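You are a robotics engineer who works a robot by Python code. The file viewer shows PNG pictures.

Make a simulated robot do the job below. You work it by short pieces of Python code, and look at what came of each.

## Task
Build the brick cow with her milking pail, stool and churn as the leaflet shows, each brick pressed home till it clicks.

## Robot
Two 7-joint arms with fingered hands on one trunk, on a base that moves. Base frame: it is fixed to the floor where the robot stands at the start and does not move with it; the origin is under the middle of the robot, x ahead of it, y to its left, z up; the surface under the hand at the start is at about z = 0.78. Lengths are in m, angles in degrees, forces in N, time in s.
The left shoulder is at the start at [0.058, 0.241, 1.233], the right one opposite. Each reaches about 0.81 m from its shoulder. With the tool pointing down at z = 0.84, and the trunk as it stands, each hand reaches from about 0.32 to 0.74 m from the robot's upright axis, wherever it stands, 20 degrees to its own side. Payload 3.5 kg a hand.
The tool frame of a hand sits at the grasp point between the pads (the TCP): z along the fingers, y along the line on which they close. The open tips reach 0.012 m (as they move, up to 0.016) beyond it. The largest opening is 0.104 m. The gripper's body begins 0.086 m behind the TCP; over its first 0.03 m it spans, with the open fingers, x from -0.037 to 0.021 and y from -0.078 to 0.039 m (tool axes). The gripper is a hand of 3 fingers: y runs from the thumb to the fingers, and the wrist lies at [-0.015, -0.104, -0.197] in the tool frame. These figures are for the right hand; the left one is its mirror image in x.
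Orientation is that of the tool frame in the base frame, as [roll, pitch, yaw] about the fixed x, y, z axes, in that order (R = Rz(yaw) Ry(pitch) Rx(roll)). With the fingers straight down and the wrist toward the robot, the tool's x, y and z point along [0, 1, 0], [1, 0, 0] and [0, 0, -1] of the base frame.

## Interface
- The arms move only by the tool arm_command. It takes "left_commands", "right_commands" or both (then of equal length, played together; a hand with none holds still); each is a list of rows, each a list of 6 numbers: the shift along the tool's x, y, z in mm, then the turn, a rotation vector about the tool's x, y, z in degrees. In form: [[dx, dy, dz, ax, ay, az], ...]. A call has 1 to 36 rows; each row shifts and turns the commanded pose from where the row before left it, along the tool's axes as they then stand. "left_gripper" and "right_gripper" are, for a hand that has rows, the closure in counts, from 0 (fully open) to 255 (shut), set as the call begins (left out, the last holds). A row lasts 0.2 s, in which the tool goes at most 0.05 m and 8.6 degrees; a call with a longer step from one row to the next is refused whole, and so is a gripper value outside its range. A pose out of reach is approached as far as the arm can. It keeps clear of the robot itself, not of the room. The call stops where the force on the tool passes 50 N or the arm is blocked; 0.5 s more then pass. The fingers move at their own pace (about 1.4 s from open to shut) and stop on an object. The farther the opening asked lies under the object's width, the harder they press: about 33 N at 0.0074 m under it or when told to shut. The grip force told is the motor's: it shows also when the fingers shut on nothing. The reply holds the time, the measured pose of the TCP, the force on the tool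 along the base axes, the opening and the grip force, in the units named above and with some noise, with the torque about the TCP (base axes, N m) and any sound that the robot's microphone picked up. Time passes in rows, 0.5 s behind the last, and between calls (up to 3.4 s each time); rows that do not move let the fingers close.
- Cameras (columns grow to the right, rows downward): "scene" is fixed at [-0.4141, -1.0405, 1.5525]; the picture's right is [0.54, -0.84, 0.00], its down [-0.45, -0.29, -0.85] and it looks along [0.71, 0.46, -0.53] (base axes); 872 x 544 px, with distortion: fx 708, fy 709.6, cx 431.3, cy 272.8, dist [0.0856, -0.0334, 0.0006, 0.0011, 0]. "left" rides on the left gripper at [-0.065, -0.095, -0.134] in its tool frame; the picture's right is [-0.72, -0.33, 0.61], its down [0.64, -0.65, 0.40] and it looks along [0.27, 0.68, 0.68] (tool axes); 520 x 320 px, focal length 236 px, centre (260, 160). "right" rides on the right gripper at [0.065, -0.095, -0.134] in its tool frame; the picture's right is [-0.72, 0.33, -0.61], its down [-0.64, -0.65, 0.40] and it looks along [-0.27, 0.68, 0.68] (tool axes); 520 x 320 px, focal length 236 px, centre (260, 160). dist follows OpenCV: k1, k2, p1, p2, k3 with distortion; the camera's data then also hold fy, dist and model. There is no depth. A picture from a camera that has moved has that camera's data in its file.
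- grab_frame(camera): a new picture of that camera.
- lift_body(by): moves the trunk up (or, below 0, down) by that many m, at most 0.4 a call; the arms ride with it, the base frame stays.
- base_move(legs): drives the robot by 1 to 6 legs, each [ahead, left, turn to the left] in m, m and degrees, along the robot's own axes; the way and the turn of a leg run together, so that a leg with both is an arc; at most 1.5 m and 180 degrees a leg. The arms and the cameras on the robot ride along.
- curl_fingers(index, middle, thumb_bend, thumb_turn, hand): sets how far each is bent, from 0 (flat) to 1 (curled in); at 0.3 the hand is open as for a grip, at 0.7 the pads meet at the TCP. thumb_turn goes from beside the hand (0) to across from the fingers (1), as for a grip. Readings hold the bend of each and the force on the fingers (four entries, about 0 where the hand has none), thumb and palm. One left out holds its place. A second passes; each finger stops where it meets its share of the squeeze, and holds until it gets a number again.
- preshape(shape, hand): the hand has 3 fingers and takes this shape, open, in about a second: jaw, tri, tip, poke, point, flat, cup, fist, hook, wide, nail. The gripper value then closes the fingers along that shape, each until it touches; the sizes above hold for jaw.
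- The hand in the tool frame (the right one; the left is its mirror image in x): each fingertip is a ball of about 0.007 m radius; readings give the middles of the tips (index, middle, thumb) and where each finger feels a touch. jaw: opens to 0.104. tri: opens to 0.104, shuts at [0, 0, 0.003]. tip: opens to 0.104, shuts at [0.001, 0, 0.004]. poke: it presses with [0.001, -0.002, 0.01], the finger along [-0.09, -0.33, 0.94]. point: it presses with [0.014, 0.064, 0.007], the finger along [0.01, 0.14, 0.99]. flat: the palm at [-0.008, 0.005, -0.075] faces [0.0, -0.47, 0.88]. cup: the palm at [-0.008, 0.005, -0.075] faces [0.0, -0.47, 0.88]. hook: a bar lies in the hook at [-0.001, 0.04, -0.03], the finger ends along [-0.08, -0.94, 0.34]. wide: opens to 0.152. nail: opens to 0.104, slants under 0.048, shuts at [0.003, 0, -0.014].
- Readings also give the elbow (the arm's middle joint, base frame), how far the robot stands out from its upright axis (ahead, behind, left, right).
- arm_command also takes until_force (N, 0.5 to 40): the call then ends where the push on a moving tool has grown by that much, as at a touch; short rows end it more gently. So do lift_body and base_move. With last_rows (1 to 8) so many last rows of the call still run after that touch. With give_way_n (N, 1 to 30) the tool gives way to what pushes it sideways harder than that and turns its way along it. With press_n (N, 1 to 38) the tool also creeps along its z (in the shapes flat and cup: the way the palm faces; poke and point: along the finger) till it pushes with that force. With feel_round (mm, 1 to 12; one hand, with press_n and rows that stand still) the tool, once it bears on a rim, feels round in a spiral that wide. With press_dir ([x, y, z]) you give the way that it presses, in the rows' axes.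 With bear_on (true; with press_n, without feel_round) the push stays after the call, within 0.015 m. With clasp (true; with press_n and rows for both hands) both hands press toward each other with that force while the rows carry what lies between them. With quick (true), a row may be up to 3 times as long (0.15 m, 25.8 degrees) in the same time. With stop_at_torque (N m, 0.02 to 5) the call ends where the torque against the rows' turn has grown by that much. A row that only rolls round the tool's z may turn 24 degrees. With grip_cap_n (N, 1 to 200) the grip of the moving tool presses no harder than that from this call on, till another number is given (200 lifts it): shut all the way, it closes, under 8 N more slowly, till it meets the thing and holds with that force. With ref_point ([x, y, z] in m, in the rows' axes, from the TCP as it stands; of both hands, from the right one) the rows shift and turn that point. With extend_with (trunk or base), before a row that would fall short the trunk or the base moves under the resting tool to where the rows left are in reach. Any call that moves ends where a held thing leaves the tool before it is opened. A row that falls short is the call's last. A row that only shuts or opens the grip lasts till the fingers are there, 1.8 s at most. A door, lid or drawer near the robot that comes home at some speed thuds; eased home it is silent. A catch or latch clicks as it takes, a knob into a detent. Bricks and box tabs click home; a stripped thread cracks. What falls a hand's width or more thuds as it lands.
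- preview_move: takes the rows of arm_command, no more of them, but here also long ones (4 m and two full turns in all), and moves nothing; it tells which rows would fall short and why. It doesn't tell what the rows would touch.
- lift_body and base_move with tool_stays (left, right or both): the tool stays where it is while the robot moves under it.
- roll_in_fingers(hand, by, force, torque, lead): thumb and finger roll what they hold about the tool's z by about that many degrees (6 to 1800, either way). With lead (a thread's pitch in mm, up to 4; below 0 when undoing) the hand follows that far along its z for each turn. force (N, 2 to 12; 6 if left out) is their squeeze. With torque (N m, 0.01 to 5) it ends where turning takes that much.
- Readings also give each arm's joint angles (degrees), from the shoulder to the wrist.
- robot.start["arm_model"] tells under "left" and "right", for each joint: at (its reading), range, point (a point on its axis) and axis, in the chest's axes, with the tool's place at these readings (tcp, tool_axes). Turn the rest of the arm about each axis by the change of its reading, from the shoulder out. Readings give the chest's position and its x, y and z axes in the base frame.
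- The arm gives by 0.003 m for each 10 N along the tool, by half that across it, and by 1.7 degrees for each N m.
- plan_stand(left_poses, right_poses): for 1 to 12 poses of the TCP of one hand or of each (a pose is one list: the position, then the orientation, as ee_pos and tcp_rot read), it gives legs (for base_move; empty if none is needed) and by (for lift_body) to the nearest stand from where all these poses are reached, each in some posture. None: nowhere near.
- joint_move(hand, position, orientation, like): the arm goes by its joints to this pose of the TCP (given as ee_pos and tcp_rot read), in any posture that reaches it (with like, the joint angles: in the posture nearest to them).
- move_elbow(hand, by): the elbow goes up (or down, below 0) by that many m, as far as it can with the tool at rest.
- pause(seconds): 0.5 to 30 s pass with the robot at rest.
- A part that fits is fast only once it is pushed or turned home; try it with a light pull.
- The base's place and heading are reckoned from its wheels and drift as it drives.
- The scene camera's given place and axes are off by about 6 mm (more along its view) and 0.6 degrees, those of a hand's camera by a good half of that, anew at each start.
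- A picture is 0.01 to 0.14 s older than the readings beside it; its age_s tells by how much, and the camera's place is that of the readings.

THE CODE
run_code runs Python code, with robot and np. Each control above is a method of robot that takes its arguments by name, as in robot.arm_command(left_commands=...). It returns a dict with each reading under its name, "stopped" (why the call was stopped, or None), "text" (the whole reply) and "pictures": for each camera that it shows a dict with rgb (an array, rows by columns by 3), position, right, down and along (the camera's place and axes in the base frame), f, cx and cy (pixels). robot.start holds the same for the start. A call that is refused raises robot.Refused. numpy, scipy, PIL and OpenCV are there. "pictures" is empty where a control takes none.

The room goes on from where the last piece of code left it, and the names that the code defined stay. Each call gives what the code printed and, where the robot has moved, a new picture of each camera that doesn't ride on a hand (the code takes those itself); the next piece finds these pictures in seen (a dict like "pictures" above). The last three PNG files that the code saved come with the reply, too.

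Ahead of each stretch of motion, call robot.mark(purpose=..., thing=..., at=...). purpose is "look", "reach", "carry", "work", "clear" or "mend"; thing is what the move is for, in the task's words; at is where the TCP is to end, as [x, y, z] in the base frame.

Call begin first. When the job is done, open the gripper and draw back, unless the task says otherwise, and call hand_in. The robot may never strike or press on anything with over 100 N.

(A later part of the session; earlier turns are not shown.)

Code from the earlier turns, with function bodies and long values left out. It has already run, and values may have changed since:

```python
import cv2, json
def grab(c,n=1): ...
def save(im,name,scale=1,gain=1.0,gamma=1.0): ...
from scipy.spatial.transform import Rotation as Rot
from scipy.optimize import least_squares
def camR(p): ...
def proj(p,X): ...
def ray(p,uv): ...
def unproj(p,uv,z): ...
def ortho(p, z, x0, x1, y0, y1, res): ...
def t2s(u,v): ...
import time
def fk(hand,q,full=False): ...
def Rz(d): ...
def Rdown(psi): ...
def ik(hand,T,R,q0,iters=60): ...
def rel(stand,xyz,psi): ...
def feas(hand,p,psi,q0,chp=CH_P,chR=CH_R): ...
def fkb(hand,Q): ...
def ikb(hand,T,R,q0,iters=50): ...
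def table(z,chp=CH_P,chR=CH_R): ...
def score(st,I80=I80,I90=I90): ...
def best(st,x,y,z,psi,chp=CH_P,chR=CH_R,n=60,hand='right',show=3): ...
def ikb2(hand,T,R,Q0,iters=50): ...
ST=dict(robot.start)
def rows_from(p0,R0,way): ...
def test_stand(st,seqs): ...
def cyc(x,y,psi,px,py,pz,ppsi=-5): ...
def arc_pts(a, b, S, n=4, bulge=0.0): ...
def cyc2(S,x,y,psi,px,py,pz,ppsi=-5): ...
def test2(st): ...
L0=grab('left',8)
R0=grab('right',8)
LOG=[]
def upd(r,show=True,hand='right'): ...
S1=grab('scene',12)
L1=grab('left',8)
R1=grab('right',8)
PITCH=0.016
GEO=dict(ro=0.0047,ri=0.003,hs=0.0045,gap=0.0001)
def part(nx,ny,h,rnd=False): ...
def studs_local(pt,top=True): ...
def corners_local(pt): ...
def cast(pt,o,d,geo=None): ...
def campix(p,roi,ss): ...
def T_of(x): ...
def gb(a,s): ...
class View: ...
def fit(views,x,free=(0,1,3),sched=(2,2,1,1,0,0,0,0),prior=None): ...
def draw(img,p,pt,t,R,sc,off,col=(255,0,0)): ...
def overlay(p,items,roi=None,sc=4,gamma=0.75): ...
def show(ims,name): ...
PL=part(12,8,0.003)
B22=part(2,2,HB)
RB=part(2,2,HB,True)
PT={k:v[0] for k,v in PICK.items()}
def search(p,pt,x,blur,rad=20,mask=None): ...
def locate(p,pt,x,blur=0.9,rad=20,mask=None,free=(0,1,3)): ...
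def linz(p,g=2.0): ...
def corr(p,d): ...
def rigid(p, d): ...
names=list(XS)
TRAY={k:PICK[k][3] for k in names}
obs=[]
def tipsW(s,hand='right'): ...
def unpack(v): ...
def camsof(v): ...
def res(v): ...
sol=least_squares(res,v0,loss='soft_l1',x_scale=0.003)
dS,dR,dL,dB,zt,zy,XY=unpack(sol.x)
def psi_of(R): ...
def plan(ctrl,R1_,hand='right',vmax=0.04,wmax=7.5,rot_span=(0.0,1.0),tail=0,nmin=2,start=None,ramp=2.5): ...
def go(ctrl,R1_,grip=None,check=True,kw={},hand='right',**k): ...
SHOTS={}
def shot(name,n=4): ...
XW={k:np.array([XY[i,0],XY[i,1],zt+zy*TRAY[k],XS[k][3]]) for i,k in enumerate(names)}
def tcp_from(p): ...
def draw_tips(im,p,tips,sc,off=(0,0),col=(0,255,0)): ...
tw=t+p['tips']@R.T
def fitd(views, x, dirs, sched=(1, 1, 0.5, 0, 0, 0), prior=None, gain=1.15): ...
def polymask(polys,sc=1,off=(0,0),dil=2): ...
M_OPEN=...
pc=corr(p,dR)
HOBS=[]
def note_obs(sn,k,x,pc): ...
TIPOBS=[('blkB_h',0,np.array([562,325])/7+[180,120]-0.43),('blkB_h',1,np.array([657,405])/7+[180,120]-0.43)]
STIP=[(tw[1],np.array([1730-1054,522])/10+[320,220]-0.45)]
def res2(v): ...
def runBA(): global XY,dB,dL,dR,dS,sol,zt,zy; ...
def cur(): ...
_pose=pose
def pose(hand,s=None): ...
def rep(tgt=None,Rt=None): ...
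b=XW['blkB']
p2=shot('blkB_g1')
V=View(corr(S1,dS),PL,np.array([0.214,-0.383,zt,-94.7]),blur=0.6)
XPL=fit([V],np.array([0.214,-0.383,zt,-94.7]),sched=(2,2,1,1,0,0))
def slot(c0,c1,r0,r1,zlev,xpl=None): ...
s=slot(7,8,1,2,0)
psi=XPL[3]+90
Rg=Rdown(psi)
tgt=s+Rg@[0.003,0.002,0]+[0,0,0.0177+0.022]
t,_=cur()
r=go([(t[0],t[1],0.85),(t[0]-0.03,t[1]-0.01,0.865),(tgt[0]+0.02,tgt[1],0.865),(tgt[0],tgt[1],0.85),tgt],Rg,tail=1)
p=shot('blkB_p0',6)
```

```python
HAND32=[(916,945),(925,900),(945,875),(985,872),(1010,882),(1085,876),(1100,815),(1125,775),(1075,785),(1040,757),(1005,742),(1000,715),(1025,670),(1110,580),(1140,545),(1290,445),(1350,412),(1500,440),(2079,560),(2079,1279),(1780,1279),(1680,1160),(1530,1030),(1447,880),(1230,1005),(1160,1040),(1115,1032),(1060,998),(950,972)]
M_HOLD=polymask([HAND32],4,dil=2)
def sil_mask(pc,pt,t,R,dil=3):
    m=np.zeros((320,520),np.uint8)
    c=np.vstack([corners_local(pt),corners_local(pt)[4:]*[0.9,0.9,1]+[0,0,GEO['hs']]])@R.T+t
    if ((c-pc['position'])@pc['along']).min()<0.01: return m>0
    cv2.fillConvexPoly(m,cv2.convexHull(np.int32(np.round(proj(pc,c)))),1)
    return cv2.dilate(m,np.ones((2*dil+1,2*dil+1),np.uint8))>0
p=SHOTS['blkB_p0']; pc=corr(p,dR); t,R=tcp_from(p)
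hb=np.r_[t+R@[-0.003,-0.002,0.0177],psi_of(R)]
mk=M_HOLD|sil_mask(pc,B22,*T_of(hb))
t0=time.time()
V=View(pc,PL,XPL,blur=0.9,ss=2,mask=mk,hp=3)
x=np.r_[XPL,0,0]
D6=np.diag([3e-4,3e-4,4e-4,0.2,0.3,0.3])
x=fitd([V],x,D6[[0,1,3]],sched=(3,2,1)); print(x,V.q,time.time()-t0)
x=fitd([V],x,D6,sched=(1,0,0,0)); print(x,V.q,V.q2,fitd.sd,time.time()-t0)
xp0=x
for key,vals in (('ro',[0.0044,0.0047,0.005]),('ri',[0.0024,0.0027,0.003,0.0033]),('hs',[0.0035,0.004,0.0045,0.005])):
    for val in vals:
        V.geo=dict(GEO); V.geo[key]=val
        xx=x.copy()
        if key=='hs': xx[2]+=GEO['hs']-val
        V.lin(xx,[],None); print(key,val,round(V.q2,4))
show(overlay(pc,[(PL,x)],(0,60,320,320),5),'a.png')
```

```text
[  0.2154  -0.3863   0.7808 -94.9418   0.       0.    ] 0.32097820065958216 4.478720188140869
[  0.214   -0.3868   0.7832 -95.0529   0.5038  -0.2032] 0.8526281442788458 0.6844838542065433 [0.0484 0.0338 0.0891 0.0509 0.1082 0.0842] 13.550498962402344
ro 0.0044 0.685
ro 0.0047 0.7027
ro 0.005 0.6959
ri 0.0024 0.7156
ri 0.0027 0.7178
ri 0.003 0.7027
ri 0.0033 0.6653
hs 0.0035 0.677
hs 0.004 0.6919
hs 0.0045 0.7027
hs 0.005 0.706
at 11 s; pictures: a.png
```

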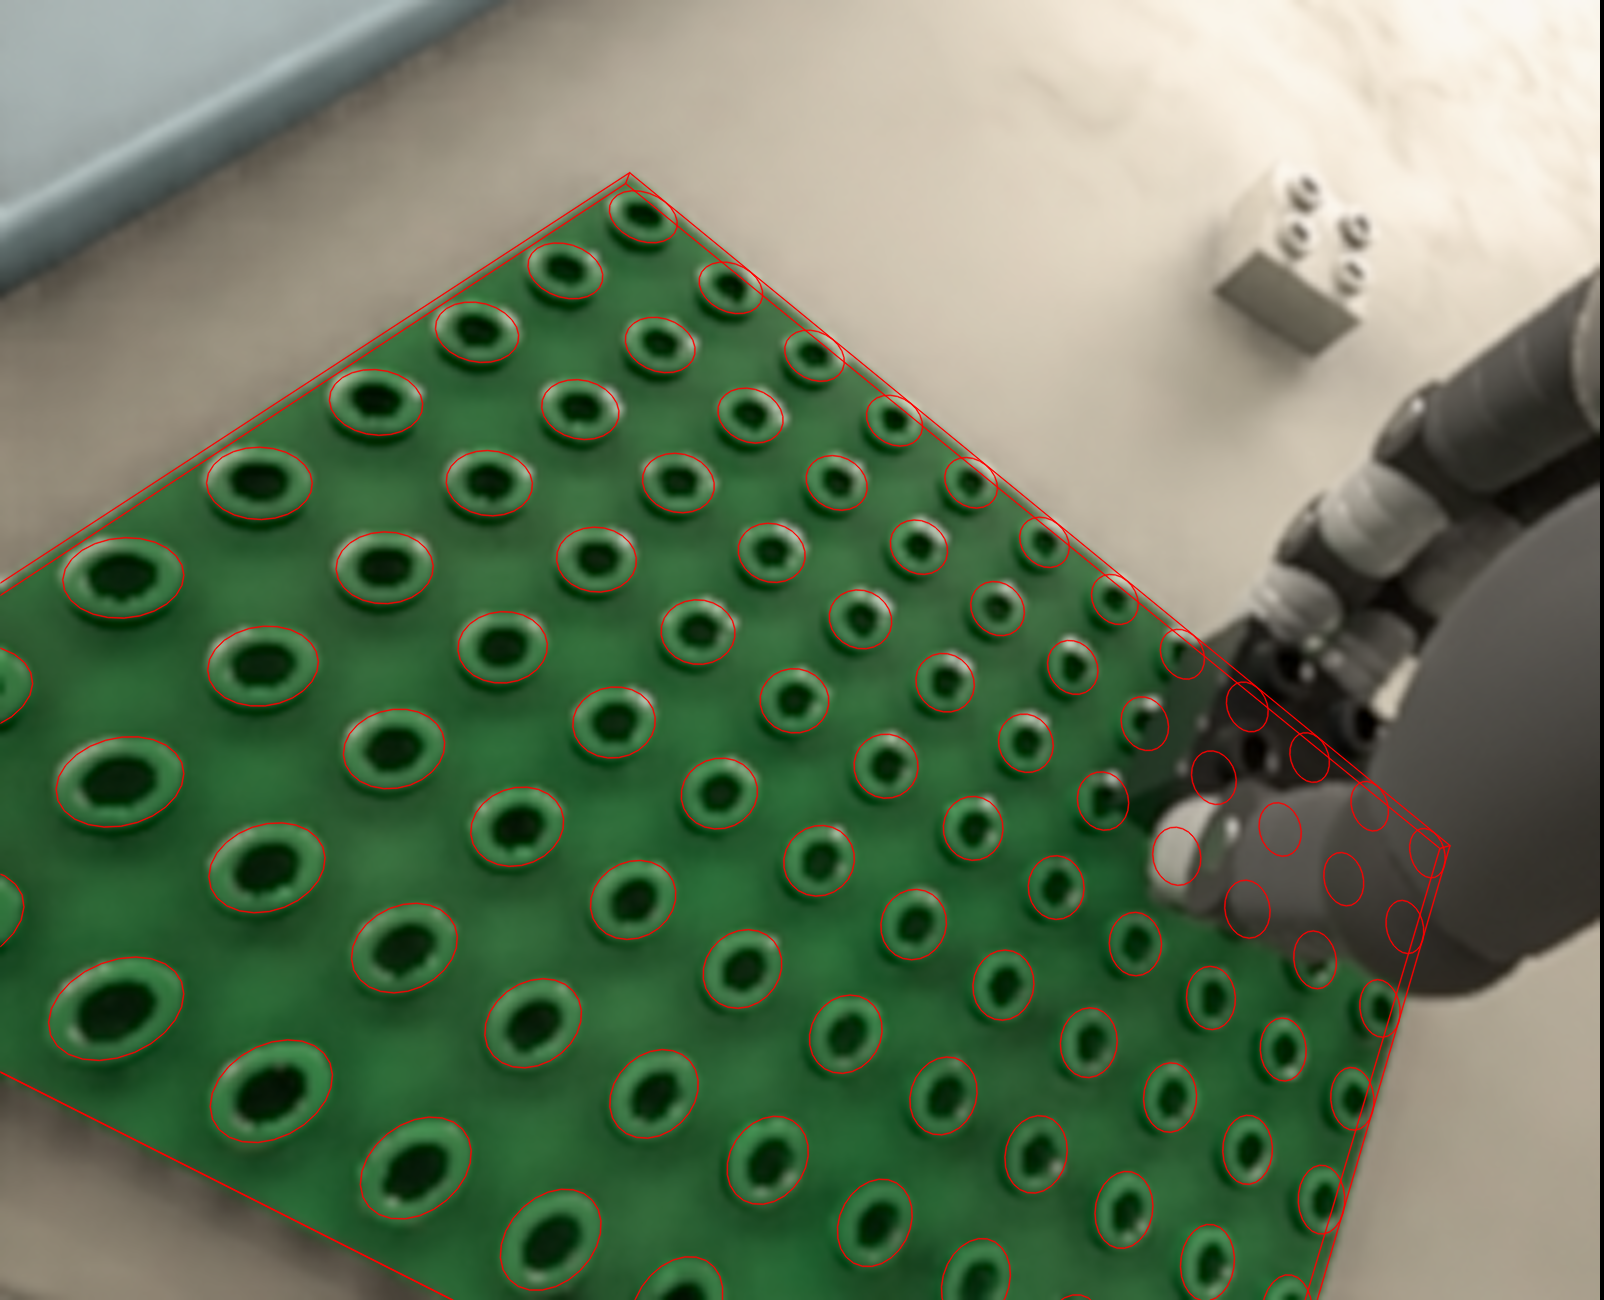

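```python
GEO.update(ro=0.00475,ri=0.0027,hs=0.0046)
xp0=fitd([V],xp0,D6,sched=(0,0,0)); print(xp0,V.q2)
Sc=corr(S1,dS)
for hh in (0.0024,0.0032,0.004,0.0048,0.0064):
    pl=part(12,8,hh); x=np.r_[XPL,0,0]; x[2]+=0.003-hh
    Vs=View(Sc,pl,x,blur=0.6); x=fitd([Vs],x,D6[[0,1,2,3]],sched=(0,0,0)); print(hh,x,round(Vs.q2,4))
def Th(t,R):
    # in-hand parametrisation: x=(tx,ty,tz of brick bottom centre in tool axes, yaw, rx, ry); brick local x = tool x
    F=np.diag([1.,-1,-1])
    def f(x):
        Rb=Rot.from_rotvec(np.radians([x[4],x[5],0])).as_matrix()@Rz(x[3])@F
        piv=np.array([0,0,0.015])
        c=np.array(x[:3])+np.array([0,0,-0.015])
        return t+R@(c-Rb@piv),R@Rb
    return f
DH=np.diag([3e-4,3e-4,3e-4,1,1,1])
outs=[]
for nm in ('blkB_g1','blkB_p0'):
    q=SHOTS[nm]; qc=corr(q,dR); t,R=tcp_from(q); f=Th(t,R)
    x=np.array([-0.003,-0.002,0.0177,0,0,0]); qg=linz(qc,0.6)
    Vh=View(qg,B22,x,blur=0.9,mask=M_HOLD,Tf=f)
    x=fitd([Vh],x,DH,sched=(1.5,1.5,1,1,0.5,0,0,0,0),prior=[10,10,3,6,3,3]); print(nm,x*[1e3,1e3,1e3,1,1,1],fitd.sd,Vh.q)
    outs.append(overlay(qc,[(B22,f(x))],(210,160,310,260),9,gamma=0.55))
show(outs,'a.png')
```

```text
[  0.2138  -0.3868   0.7833 -95.0818   0.2876  -0.2384] 0.7262251912120369
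0.0024 [  0.2172  -0.3844   0.7821 -95.0295   0.       0.    ] 0.781
0.0032 [  0.2172  -0.3843   0.7813 -95.0163   0.       0.    ] 0.7986
0.004 [  0.2173  -0.3844   0.7806 -95.0146   0.       0.    ] 0.8061
0.0048 [  0.2173  -0.3844   0.7798 -95.0158   0.       0.    ] 0.8076
0.0064 [  0.2173  -0.3843   0.7782 -95.0193   0.       0.    ] 0.8046
blkB_g1 [-3.9745 -2.9882 17.813   5.1595 -1.6303 -1.4712] [0.5937 1.0304 1.4498 0.319  0.5895 0.3643] 0.8496669689233953
blkB_p0 [-4.8418 -2.3977 17.7976 -2.2255 -1.2797 -0.0596] [1.2392 1.669  2.1308 0.8155 0.9767 1.0152] 0.5495503040633538
at 11 s; pictures: a.png
```

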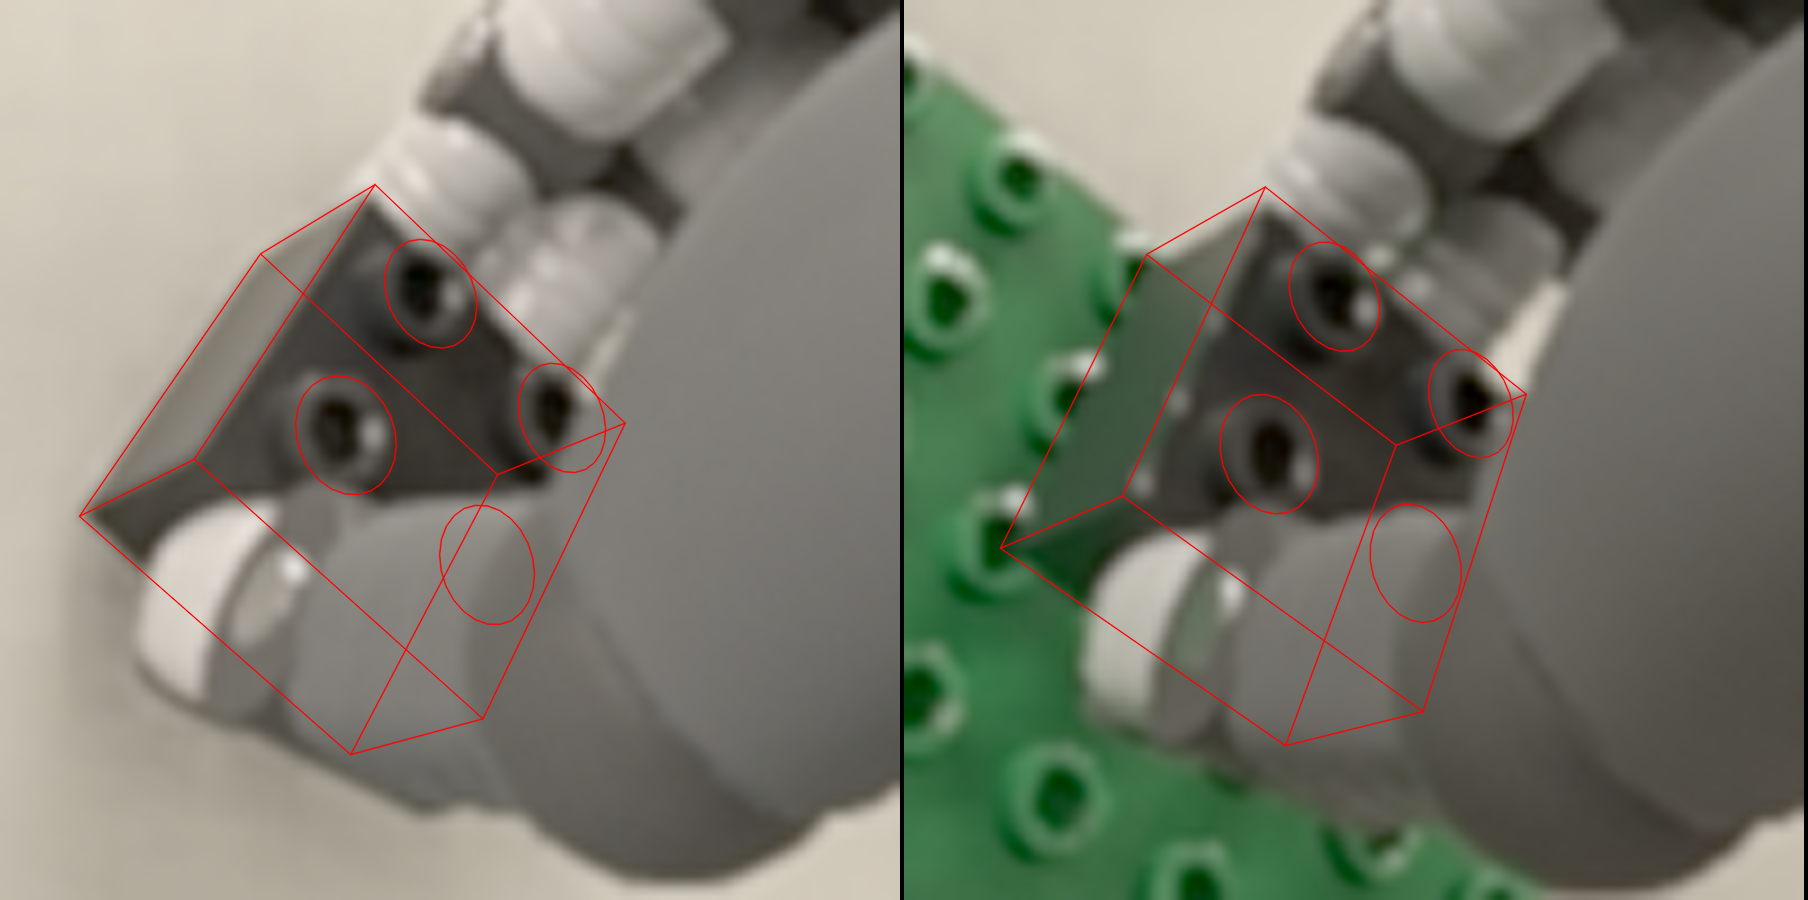

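```python
PL=part(12,8,0.0048); xp0[2]-=0.0018; XPL[2]=0.7808
xh=x.copy() if False else np.array([-4.84e-3,-2.4e-3,0.0178,-2.2,0,0])
def tool_for(s,psi_b,xh):
    # tool pose that puts the held brick's bottom centre at s, its local y ... along psi_b
    Rg=Rdown(psi_b+xh[3])
    return s-Rg@np.array(xh[:3]),Rg
s=slot(7,8,1,2,0,xp0); print('slot',s)
tg,Rg=tool_for(s,xp0[3]+90,xh)
tb,Rb=Th(tg,Rg)(xh); print('check brick',tb,np.degrees(np.arctan2(Rb[1,0],Rb[0,0])))
tgt=tg+[0,0,0.0046+0.003]
r=go([(tgt[0],tgt[1],tgt[2]+0.005),tgt],Rg,vmax=0.01,tail=1); rep(tgt,Rg)
print(r['right_touch'],r['right_fingertips'],r['right_joint angles'])
p=shot('blkB_p1',6); pc=corr(p,dR); t,R=tcp_from(p); f=Th(t,R)
mk=M_HOLD|sil_mask(pc,B22,*f(xh))
V=View(pc,PL,xp0,blur=0.9,ss=2,mask=mk,hp=3); xp1=fitd([V],xp0,D6,sched=(2,1,0,0,0)); print(xp1,V.q2)
Vh=View(linz(pc,0.6),B22,xh,blur=0.9,mask=M_HOLD,Tf=f)
xh1=fitd([Vh],xh,DH,sched=(1,1,0.5,0,0,0,0),prior=[10,10,2,6,2,2]); print(xh1*[1e3,1e3,1e3,1,1,1],Vh.q)
s=slot(7,8,1,2,0,xp1); tb,Rb=f(xh1); print('brick-slot mm',(tb-s)*1000,'yaw',np.degrees(np.arctan2(Rb[1,0],Rb[0,0]))-180-xp1[3])
show(overlay(pc,[(PL,xp1,(255,255,0)),(B22,f(xh1))],(190,150,320,280),9,gamma=0.6),'a.png')
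```

```text
slot [ 0.2428 -0.4215  0.7866]
check brick [ 0.2428 -0.4215  0.7866] 84.91822133389147
t 12.3 stopped: None | pos [0.2475, -0.4169, 0.8124] [179.9, 0.1, 82.8] F [0.2, -0.6, -0.4] w 0.0192 gf 32.6
   extra {'right_touch': [[0.0035, 0.0148, 0.0042], [-0.0111, 0.014, 0.0032], [-0.0008, -0.0178, 0.0032]], "right joints allow a turn about the tool's z of": [200.0, -120.0]}
tcp [ 0.2456 -0.4162  0.8111] psi -7.39 tilt [-0.1  -0.06] err mm [-0.2  0.8 -0.8] rot err [-0.06  0.1  -0.1 ]
[[0.0035, 0.0148, 0.0042], [-0.0111, 0.014, 0.0032], [-0.0008, -0.0178, 0.0032]] [[0.0035, 0.0179, 0.0038], [-0.0119, 0.0169, 0.0039], [-0.0005, -0.0213, 0.0031]] [87.7, 124.8, -137.2, 95.1, -19.9, -3.2, 114.9]
[  0.2124  -0.3863   0.7801 -95.1115   0.0876  -0.3022] 0.7141564102323847
[-5.3818 -2.377  17.9733 -1.266  -0.6174 -0.287 ] 0.8046449321492278
brick-slot mm [ 1.3129 -0.3296  8.0329] yaw -1.0098625632780625
at 12 s; pictures: scene, a.png
```

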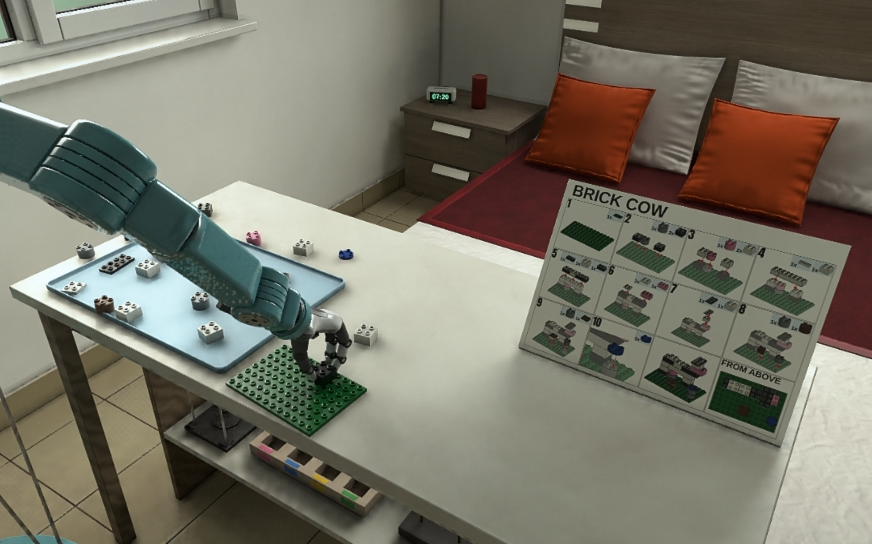

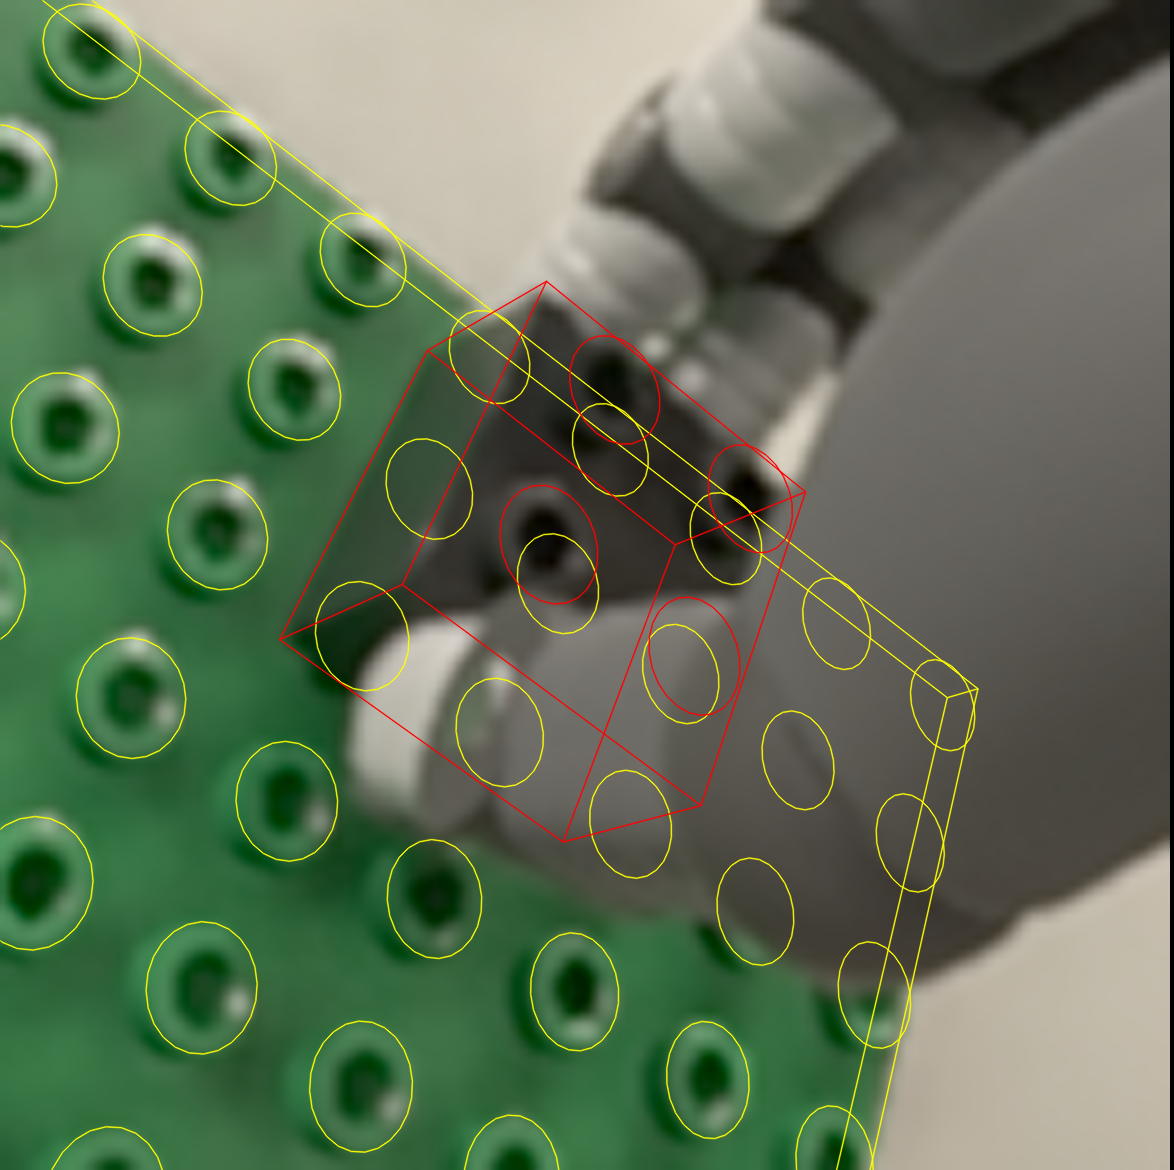

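```python
def nudge(dw,dyaw,R,n=1,tail=0,about=None):
    # world shift dw (m) of point `about` (tool axes) and world yaw dyaw, as rows
    R1_=Rz(dyaw)@R; a=np.zeros(3) if about is None else np.array(about)
    d=np.array(dw)+R@a-R1_@a
    way=[(d*(i+1)/n,Rz(dyaw*(i+1)/n)@R) for i in range(n)]
    return rows_from(np.zeros(3),R,way)+[[0.0]*6]*tail
def txt(r):
    t=r['text']; L=[l for l in t.split('\n') if not l.startswith(('left_','right_ee','right_tcp','trunk','robot x','stands','chest','right_elbow','right joints','right_shape','right_bend','clock','right_gripper','right_contact'))]
    print('\n'.join(L))
robot.mark(purpose='work',thing='black 2x2 brick',at=[0.2445,-0.416,0.803])
r=upd(robot.arm_command(right_commands=nudge([-0.0013,0.0003,-0.002],1.0,R,about=xh1[:3])))
r=upd(robot.arm_command(right_commands=[[0]*6]*5,press_n=25,feel_round=3)); txt(r); rep()
p=shot('blkB_p2',6); pc=corr(p,dR); t,R=tcp_from(p); f=Th(t,R)
mk=M_HOLD|sil_mask(pc,B22,*f(xh))
V=View(pc,PL,xp1,blur=0.9,ss=2,mask=mk,hp=3); xp2=fitd([V],xp1,D6,sched=(2,1,0,0,0)); print(xp2,V.q2)
Vh=View(linz(pc,0.6),B22,xh1,blur=0.9,mask=M_HOLD,Tf=f)
xh2=fitd([Vh],xh1,DH,sched=(1,1,0.5,0,0,0,0),prior=[10,10,4,6,2,2]); print(xh2*[1e3,1e3,1e3,1,1,1],Vh.q)
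s=slot(7,8,1,2,0,xp2); tb,Rb=f(xh2); print('brick-slot mm',(tb-s)*1000,'yaw',np.degrees(np.arctan2(Rb[1,0],Rb[0,0]))-180-xp2[3])
show(overlay(pc,[(B22,np.r_[s,xp2[3]],(255,255,0)),(B22,f(xh2))],(190,150,320,280),9,gamma=0.6),'a.png')
```

```text
t 12.8 stopped: None | pos [0.2463, -0.4156, 0.8111] [179.9, 0.0, 83.7] F [-0.1, 0.4, 0.4] w 0.0192 gf 32.9
   extra {'right_touch': [[0.0039, 0.0141, 0.0038], [-0.011, 0.0146, 0.0039], [-0.001, -0.0179, 0.0031]], "right joints allow a turn about the tool's z of": [200.0, -120.0]}
t 16.6 stopped: stopped in row 5 (right hand): it sank and bears again, or is held from two sides; the commanded pose is now the measured one | pos [0.2481, -0.4178, 0.8035] [180.0, 1.2, 85.4] F [0.7, -0.3, 4.0] w 0.02 gf 33.1
   extra {'left_mean force': [-0.01, -0.09, -0.05], 'right_mean force': [-0.71, -0.09, 8.39], 'right_touch': [[0.0048, 0.0138, 0.0039], [-0.0113, 0.0128, 0.0046], [0.0004, -0.0179, 0.0032]], "right joints allow a turn about the tool's z of": [200.0, -110.0], 'the right tool went since the first touch': [0.0016, -0.0022, -0.0044], 'heard': 'click', 'stopped in row 5 (right hand)': 'it sank and bears again, or is held from two sides; the commanded pose is now the measured one'}
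right_mean force: [-0.71, -0.09, 8.39]
right_wrist_torque: [0.05, 0.0, 0.03]
right_finger forces: [23.3, 10.9, 0.0, 0.1, 33.6, 0.1]
right_fingertips: [[0.0035, 0.0179, 0.0038], [-0.0119, 0.0169, 0.0039], [0.0, -0.0222, 0.0028]]
right_touch: [[0.0048, 0.0138, 0.0039], [-0.0113, 0.0128, 0.0046], [0.0004, -0.0179, 0.0032]]
right_joint angles: [91.3, 124.7, -139.7, 92.8, -21.2, -1.9, 112.2]
the right tool went since the first touch: [0.0016, -0.0022, -0.0044]
heard: click
stopped in row 5 (right hand): it sank and bears again, or is held from two sides; the commanded pose is now the measured one
tcp [ 0.2461 -0.4181  0.8021] psi -4.82 tilt [-0.08 -1.1 ]
[  0.2128  -0.3867   0.7807 -95.2901   0.0425  -0.1399] 0.7032859864239069
[-5.3703 -2.1406 18.1769 -0.4197 -1.5347  1.0428] 0.7399591816623192
brick-slot mm [ 2.2485 -1.9057 -1.6061] yaw 0.9021335142715401
at 17 s; pictures: scene, a.png
```

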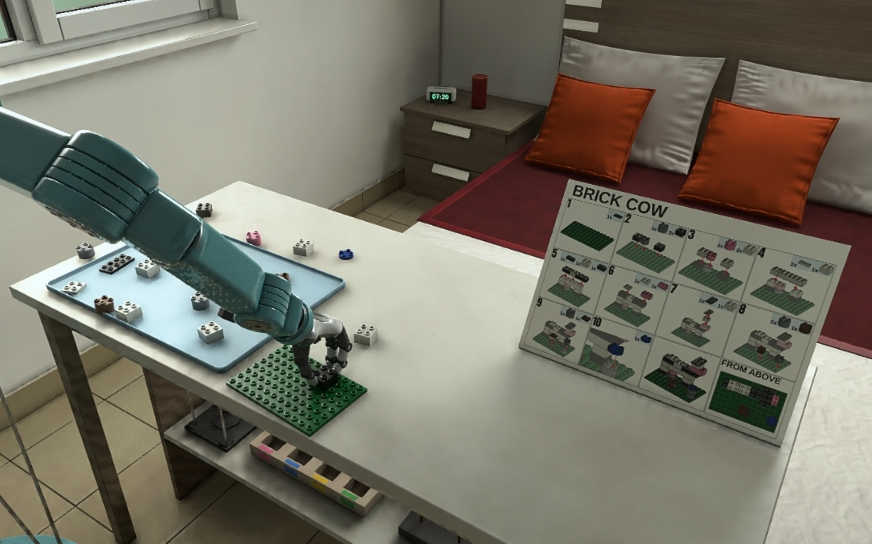

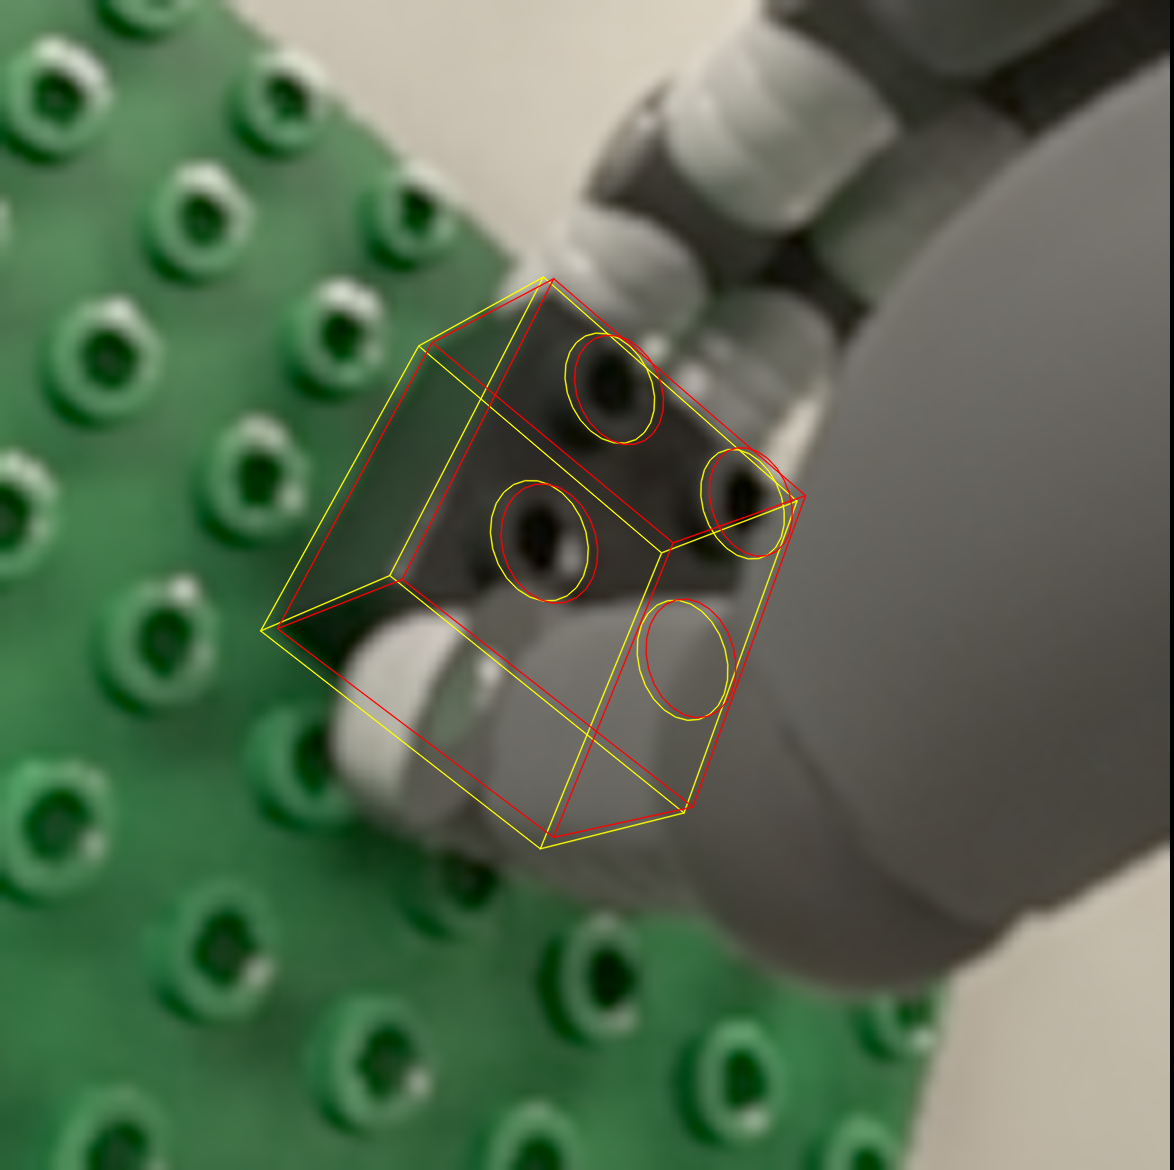

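```python
t,R=tcp_from(SHOTS['blkB_p2']); print('true in hand',R.T@(slot(7,8,1,2,0,xp2)-t)*1000)
BUILT=[('blkB',7,8,1,2,0.0)]
def cur():
    t,R=tcp_from(grab('right')); t2,R2=_pose('right',ST)
    return (t+t2)/2,Rot.from_matrix([R,R2]).mean().as_matrix()
def go2(ctrl,R1_,pre=0,grip=None,kw={},**k):
    rows=[[0.0]*6]*pre+plan(ctrl,R1_,**k)
    tx=robot.preview_move(right_commands=rows)['text']
    if not tx.startswith('every'): print('PREVIEW:',tx); raise RuntimeError('short')
    a=dict(right_commands=rows,**kw)
    if grip is not None: a['right_gripper']=int(grip)
    return upd(robot.arm_command(**a),show=False)
def brief(r):
    print('t',r['clock'],'stop:',r['stopped'],'heard:',r.get('heard'),'F',r['right_contact_force'],'w',r['right_gripper_width'],'gf',r['right_gripper_force'],'q',r['right_joint angles'])
    if 'right_touch' in r: print('  touch',(np.array(r['right_touch'])*1000).round(1).tolist(),'ff',r['right_finger forces'])
def hover_pose(k,psi,dz=0.046,off=(0.0035,0.002)):
    b=XW[k]; Rg=Rdown(psi); tg=b[:3]+Rg@[off[0],off[1],0]; tg[2]=b[2]+0.0182+dz; return tg,Rg
t,_=cur(); tgt,Rg=hover_pose('g1',XW['g1'][3])
robot.mark(purpose='clear',thing='black 2x2 brick',at=[float(t[0]),float(t[1]),0.83])
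r=upd(robot.arm_command(right_commands=[[0]*6,[0]*6,[0,0,-4,0,0,0]],right_gripper=105),show=False); brief(r)
robot.mark(purpose='reach',thing='grey round brick (pail)',at=[float(tgt[0]),float(tgt[1]),float(tgt[2]-0.046)])
r=go2([(t[0],t[1],0.85),(t[0]+0.04,t[1]+0.03,0.875),(tgt[0]+0.01,tgt[1]-0.03,0.875),tgt],Rg,tail=1); brief(r); rep(tgt,Rg)
p=shot('g1_h'); pc=corr(p,dR)
x,V=locate(pc,PT['g1'],XW['g1'],rad=8,mask=M_OPEN); print(x,XW['g1'],V.q)
show(overlay(pc,[(PT[k],XW[k],(255,255,0)) for k in XW]+[(PT['g1'],x)],sc=3),'a.png')
```

```text
true in hand [-3.4187 -4.1394 16.5299]
t 19.3 stop: None heard: None F [-0.1, -0.9, 0.0] w 0.0599 gf 0.0 q [90.7, 124.7, -139.2, 93.2, -21.0, -2.0, 112.3]
t 21.4 stop: None heard: None F [0.4, 1.4, 0.5] w 0.0599 gf 0.0 q [36.4, 104.8, -85.1, 110.3, -1.7, -16.2, 107.4]
tcp [ 0.3546 -0.2336  0.8511] psi 12.09 tilt [0.09 0.04] err mm [ 0.5 -0.8 -0.2] rot err [ 0.04 -0.09 -0.38]
[ 0.3515 -0.2369  0.7871 11.894 ] [ 0.3529 -0.2366  0.7871 12.4697] 0.8824866588878956
at 21 s; pictures: scene, a.png
```

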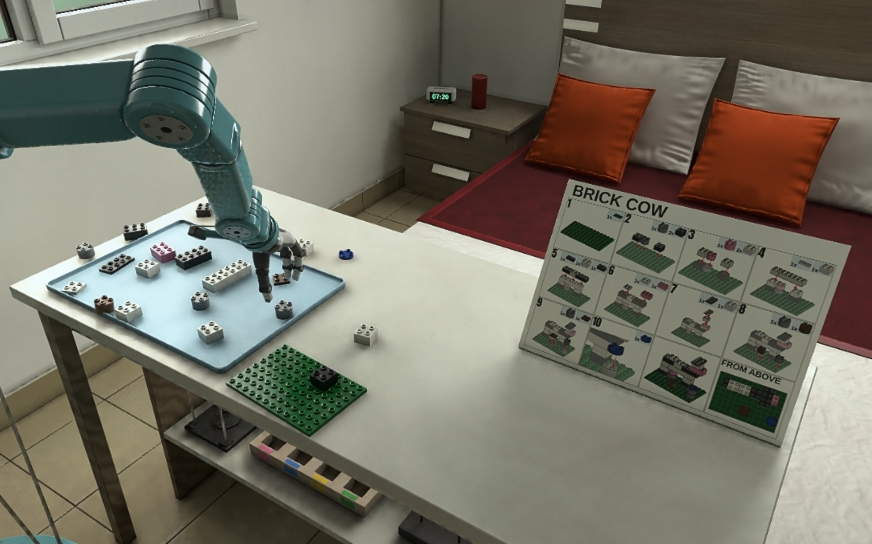

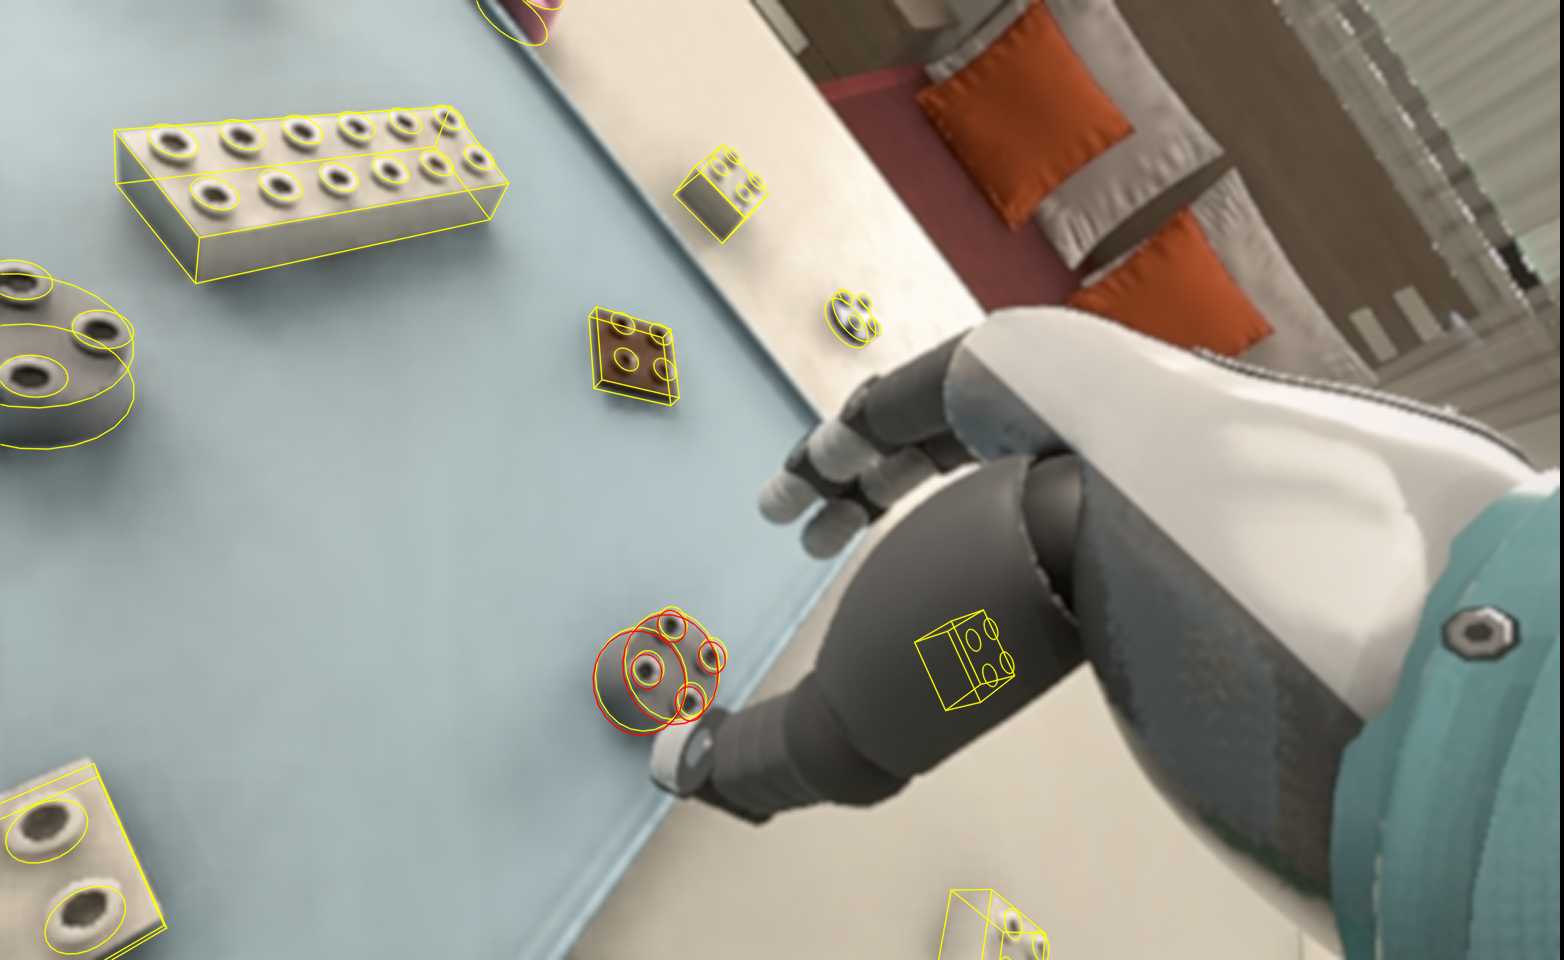

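```python
PT['plate']=PL
OB=[]  # (shot name, part, local pts, uv, sigma)
CAMS={'S':('S',S1),'R0':('R',R0),'R1':('R',R1),'L0':('L',L0),'L1':('L',L1)}
def addobs(sn,k,pc,x,sig=0.35,pts=None):
    pt=PT[k]
    if pts is None: pts=np.array([[0,0,pt['h']+0.002]])
    t,R=T_of(x); OB.append((sn,k,pts,proj(pc,pts@R.T+t),sig))
    if sn not in CAMS: CAMS[sn]=('R',SHOTS[sn])
for n,k,uv,s in obs: OB.append((n,k,np.array([[0,0,PT[k]['h']]]),uv[None],s))
for sn,k,uv in HOBS: OB.append((sn,k,np.array([[0,0,PT[k]['h']]]),uv[None],0.4)); CAMS[sn]=('R',SHOTS[sn])
PP=np.array([[a*0.016,b*0.016,PL['h']+0.0046] for a,b in((-5,3),(-5,-1.5),(-1,3),(0,-1),(3,0),(-3,-2))])
for sn,xx in (('blkB_p0',xp0),('blkB_p1',xp1),('blkB_p2',xp2)): addobs(sn,'plate',corr(SHOTS[sn],dR),xx,0.25,PP)
Sc=corr(S1,dS); x=np.r_[XPL,0,0]; Vs=View(Sc,PL,x,blur=0.6); x=fitd([Vs],x,D6,sched=(1,0,0,0))
addobs('S','plate',Sc,x,0.2,np.array([[a*0.016,b*0.016,PL['h']+0.0046] for a,b in((-5,3),(-5,-3),(5,3),(5,-3))]))
for sn,ks in (('g1_h',['g1','w6','brP','wFar','g2','wNear']),('blkB_g0',['blkB']),('blkB_p0',['wRight']),('blkB_p1',['wRight'])):
    pc=corr(SHOTS[sn],dR)
    for k in ks:
        x,V=locate(pc,PT[k],XW[k],rad=6,mask=M_OPEN if 'p' not in sn else M_HOLD); print(sn,k,((x-XW[k])*[1e3,1e3,1e3,1]).round(1),round(V.q,2))
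        if k not in('g2','wNear'): addobs(sn,k,pc,x,0.4)
XW['plate']=XPL.copy(); TRAY['plate']=0; allk=names+['plate']
t,R=tcp_from(SHOTS['blkB_p2']); pc=corr(SHOTS['blkB_p2'],dR)
INH=[('blkB_p2',camR(pc)@(slot(7,8,1,2,0,xp2)+[0,0,0.014]-pc['position']),-0.0023)]
def BA(verbose=True):
    global dS,dR,dL,dB,zt,zy,XPL
    sh=[s for s in CAMS if s!='S']
    def un(v): return v[0:6],v[6:12],v[12:18],v[18:21],v[21],v[22],v[23],v[24:24+2*len(allk)].reshape(-1,2),v[24+2*len(allk):].reshape(-1,6)
    def rs(v):
        a,b,c,d,z,zz,yaw,XY,N=un(v); C={}
        for s,(ty,p) in CAMS.items():
            q=corr(p,{'S':a,'R':b,'L':c}[ty])
            if s in('R0','L0'): q=rigid(q,d)
            if s!='S': q=corr(q,N[sh.index(s)])
            C[s]=q
        r=[]
        for sn,k,pts,uv,sig in OB:
            i=allk.index(k); Rk=Rz(yaw*57.29578) if k=='plate' else np.eye(3)
            r.append(((proj(C[sn],pts@Rk.T+[XY[i,0],XY[i,1],z+zz*TRAY[k]])-uv)/sig).ravel())
        for sn,j,uv in TIPOBS:
            s=SHOTS[sn]; t,R=tcp_from(s); r.append((proj(corr(s,b),t+R@s['tips'][j])[0]-uv)/0.8)
        for sn,pcam,yy in INH:
            s=SHOTS[sn]; t,R=tcp_from(s); q=corr(s,b); r.append([((R.T@(q['position']+camR(q).T@pcam-t))[1]-yy)/0.0005])
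        for X,uv in STIP: r.append((proj(C['S'],X)[0]-uv)/0.8)
        r+=[a/[.006,.006,.01,.01,.01,.01],b/[.003,.003,.004,.005,.005,.005],c/[.003,.003,.004,.005,.005,.005],d/[.005,.005,.007],[(z-0.78)/0.005,(zz-0.004)/0.003],(N/[6e-4,6e-4,6e-4,.0015,.0015,.0015]).ravel()]
        return np.concatenate(r)
    v0=np.r_[dS,dR,dL,dB,zt,zy,np.radians(XW['plate'][3]),np.array([XW[k][:2] for k in allk]).ravel(),np.zeros(6*len(sh))]
    so=least_squares(rs,v0,loss='soft_l1',x_scale=0.003,max_nfev=15)
    dS,dR,dL,dB,zt,zy,yaw,XY,N=un(so.x); sd=np.sqrt(np.diag(np.linalg.inv(so.jac.T@so.jac)))
    for i,k in enumerate(allk): XW[k][:3]=[XY[i,0],XY[i,1],zt+zy*TRAY[k]]
    XW['plate'][3]=np.degrees(yaw); XPL=XW['plate'].copy()
    print('S',dS,'\nR',dR,sd[6:12],'\nB',dB,'zt',zt,zy,sd[21:23],'rms',np.sqrt(np.mean(rs(so.x)**2)),'\nplate',XPL)
    if verbose: print({s:(N[i,:3]*1000).round(1).tolist() for i,s in enumerate(sh)})
dR_old=dR.copy(); t0=time.time(); BA(); print(time.time()-t0, XW['g1'])
pc=corr(SHOTS['blkB_p2'],dR); t,R=tcp_from(SHOTS['blkB_p2']); print('in hand',R.T@(pc['position']+camR(pc).T@INH[0][1]-t)*1000+[0,0,14])
```

```text
g1_h g1 [-1.4 -0.4  0.  -0.6] 0.88
g1_h w6 [-0.  -0.2  0.   0.1] 0.94
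g1_h brP [-1.1 -0.1  0.  -0. ] 0.88
g1_h wFar [ 0.7 -0.5  0.   0.1] 0.92
g1_h g2 [-0.4 -0.1  0.  -1. ] 0.91
g1_h wNear [0.6 1.4 0.  0.8] 0.94
blkB_g0 blkB [ 0.   0.9  0.  -0.2] 0.88
blkB_p0 wRight [-1.1 -0.2  0.  -0.4] 0.92
blkB_p1 wRight [-4.7  0.8  0.  -0.2] 0.92
S [ 0.0015  0.0132  0.006  -0.0106 -0.0046 -0.0017] 
R [ 0.001   0.001  -0.0047  0.0041  0.0023 -0.0013] [0.0007 0.0007 0.0009 0.0023 0.0025 0.0019] 
B [ 0.0012 -0.0034 -0.0088] zt 0.7803283641232641 0.005253215338347028 [0.0009 0.0005] rms 0.5641083465728437 
plate [  0.2151  -0.3872   0.7803 -95.1672]
{'R0': [0.1, 0.1, -0.0], 'R1': [0.1, 0.0, -0.2], 'L0': [-0.1, -0.0, -0.0], 'L1': [0.1, -0.0, 0.1], 'blkB_h': [-0.2, 0.3, -0.2], 'blkB_p0': [-0.7, 0.2, 0.1], 'blkB_p1': [0.7, -1.0, 0.1], 'blkB_p2': [0.0, -0.5, 0.1], 'g1_h': [-0.3, 0.1, -0.1], 'blkB_g0': [0.3, 0.4, -0.1]}
4.617220878601074 [ 0.3534 -0.2373  0.7856 12.4697]
in hand [-4.4701 -2.4296 17.1684]
at 21 s; pictures: none, as the robot has not moved
```

```python
def grasp(k,psi,inhand=(-0.0035,-0.002,0.0178),cap=200,sn=None,xb=None):
    p=SHOTS[sn or k+'_h']; pc=corr(p,dR); t,R=tcp_from(p)
    if xb is None:
        xb,V=locate(pc,PT[k],XW[k],rad=6,mask=M_OPEN); print('seen',xb,'q',round(V.q,2)); assert V.q>0.6
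    psi=xb[3]+90*np.round((psi-xb[3])/90); Rg=Rdown(psi)
    tg=xb[:3]-Rg@np.array(inhand)
    r=go2([(tg[0],tg[1],tg[2]+0.5*(t[2]-tg[2])),(tg[0],tg[1],tg[2]+0.008),tg],Rg,vmax=0.022,start=(t,R),rot_span=(0,0.6)); brief(r); rep(tg,Rg)
    shot(k+'_g0',2)
    r=upd(robot.arm_command(right_commands=[[0]*6],right_gripper=255,grip_cap_n=cap),show=False); brief(r)
    shot(k+'_g1',4)
    return tg,Rg
def inhand_fit(sn,pt,x0,mask=None,prior=(10,10,2,8,2,2),sched=(1.5,1.5,1,1,0.5,0,0,0,0),g=0.7):
    p=SHOTS[sn]; pc=corr(p,dR); t,R=tcp_from(p); f=Th(t,R)
    Vh=View(linz(pc,g),pt,x0,blur=0.9,mask=M_HOLD if mask is None else mask,Tf=f)
    x=fitd([Vh],x0,DH,sched=sched,prior=prior); print(sn,'in hand',(x*[1e3,1e3,1e3,1,1,1]).round(1),'q',round(Vh.q,2))
    return x,overlay(pc,[(pt,f(x))],(200,150,320,270),6,gamma=0.65)
tg,Rg=grasp('g1',12,cap=22)
xh,im=inhand_fit('g1_g1',RB,np.array([-0.0035,-0.0022,0.0176,0,0,0]))
show([overlay(corr(SHOTS['g1_g0'],dR),[],(200,150,320,270),6),im],'a.png')
```

```text
seen [ 0.3539 -0.2375  0.7856 11.8619] q 0.89
t 22.6 stop: None heard: None F [0.2, -0.1, -0.2] w 0.0599 gf 0.0 q [42.1, 97.3, -94.3, 103.7, -12.0, -17.2, 116.1]
tcp [ 0.3544 -0.2333  0.8046] psi 12.33 tilt [-0.44  0.  ] err mm [-0.7  0.3  1.2] rot err [0.01 0.44 0.47]
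t 24.5 stop: None heard: None F [0.1, 0.6, -0.6] w 0.0227 gf 14.9 q [42.0, 97.3, -94.3, 103.7, -12.0, -17.3, 116.0]
  touch [[3.5, 11.6, 4.1], [-10.5, 14.3, 4.1], [-1.0, -17.4, 3.8]] ff [7.3, 4.7, 0.0, 0.1, 12.1, 0.0]
g1_g1 in hand [-5.3 -1.3 17.9 -0.6 -1.4 -1.3] q 0.88
at 25 s; pictures: scene, a.png
```

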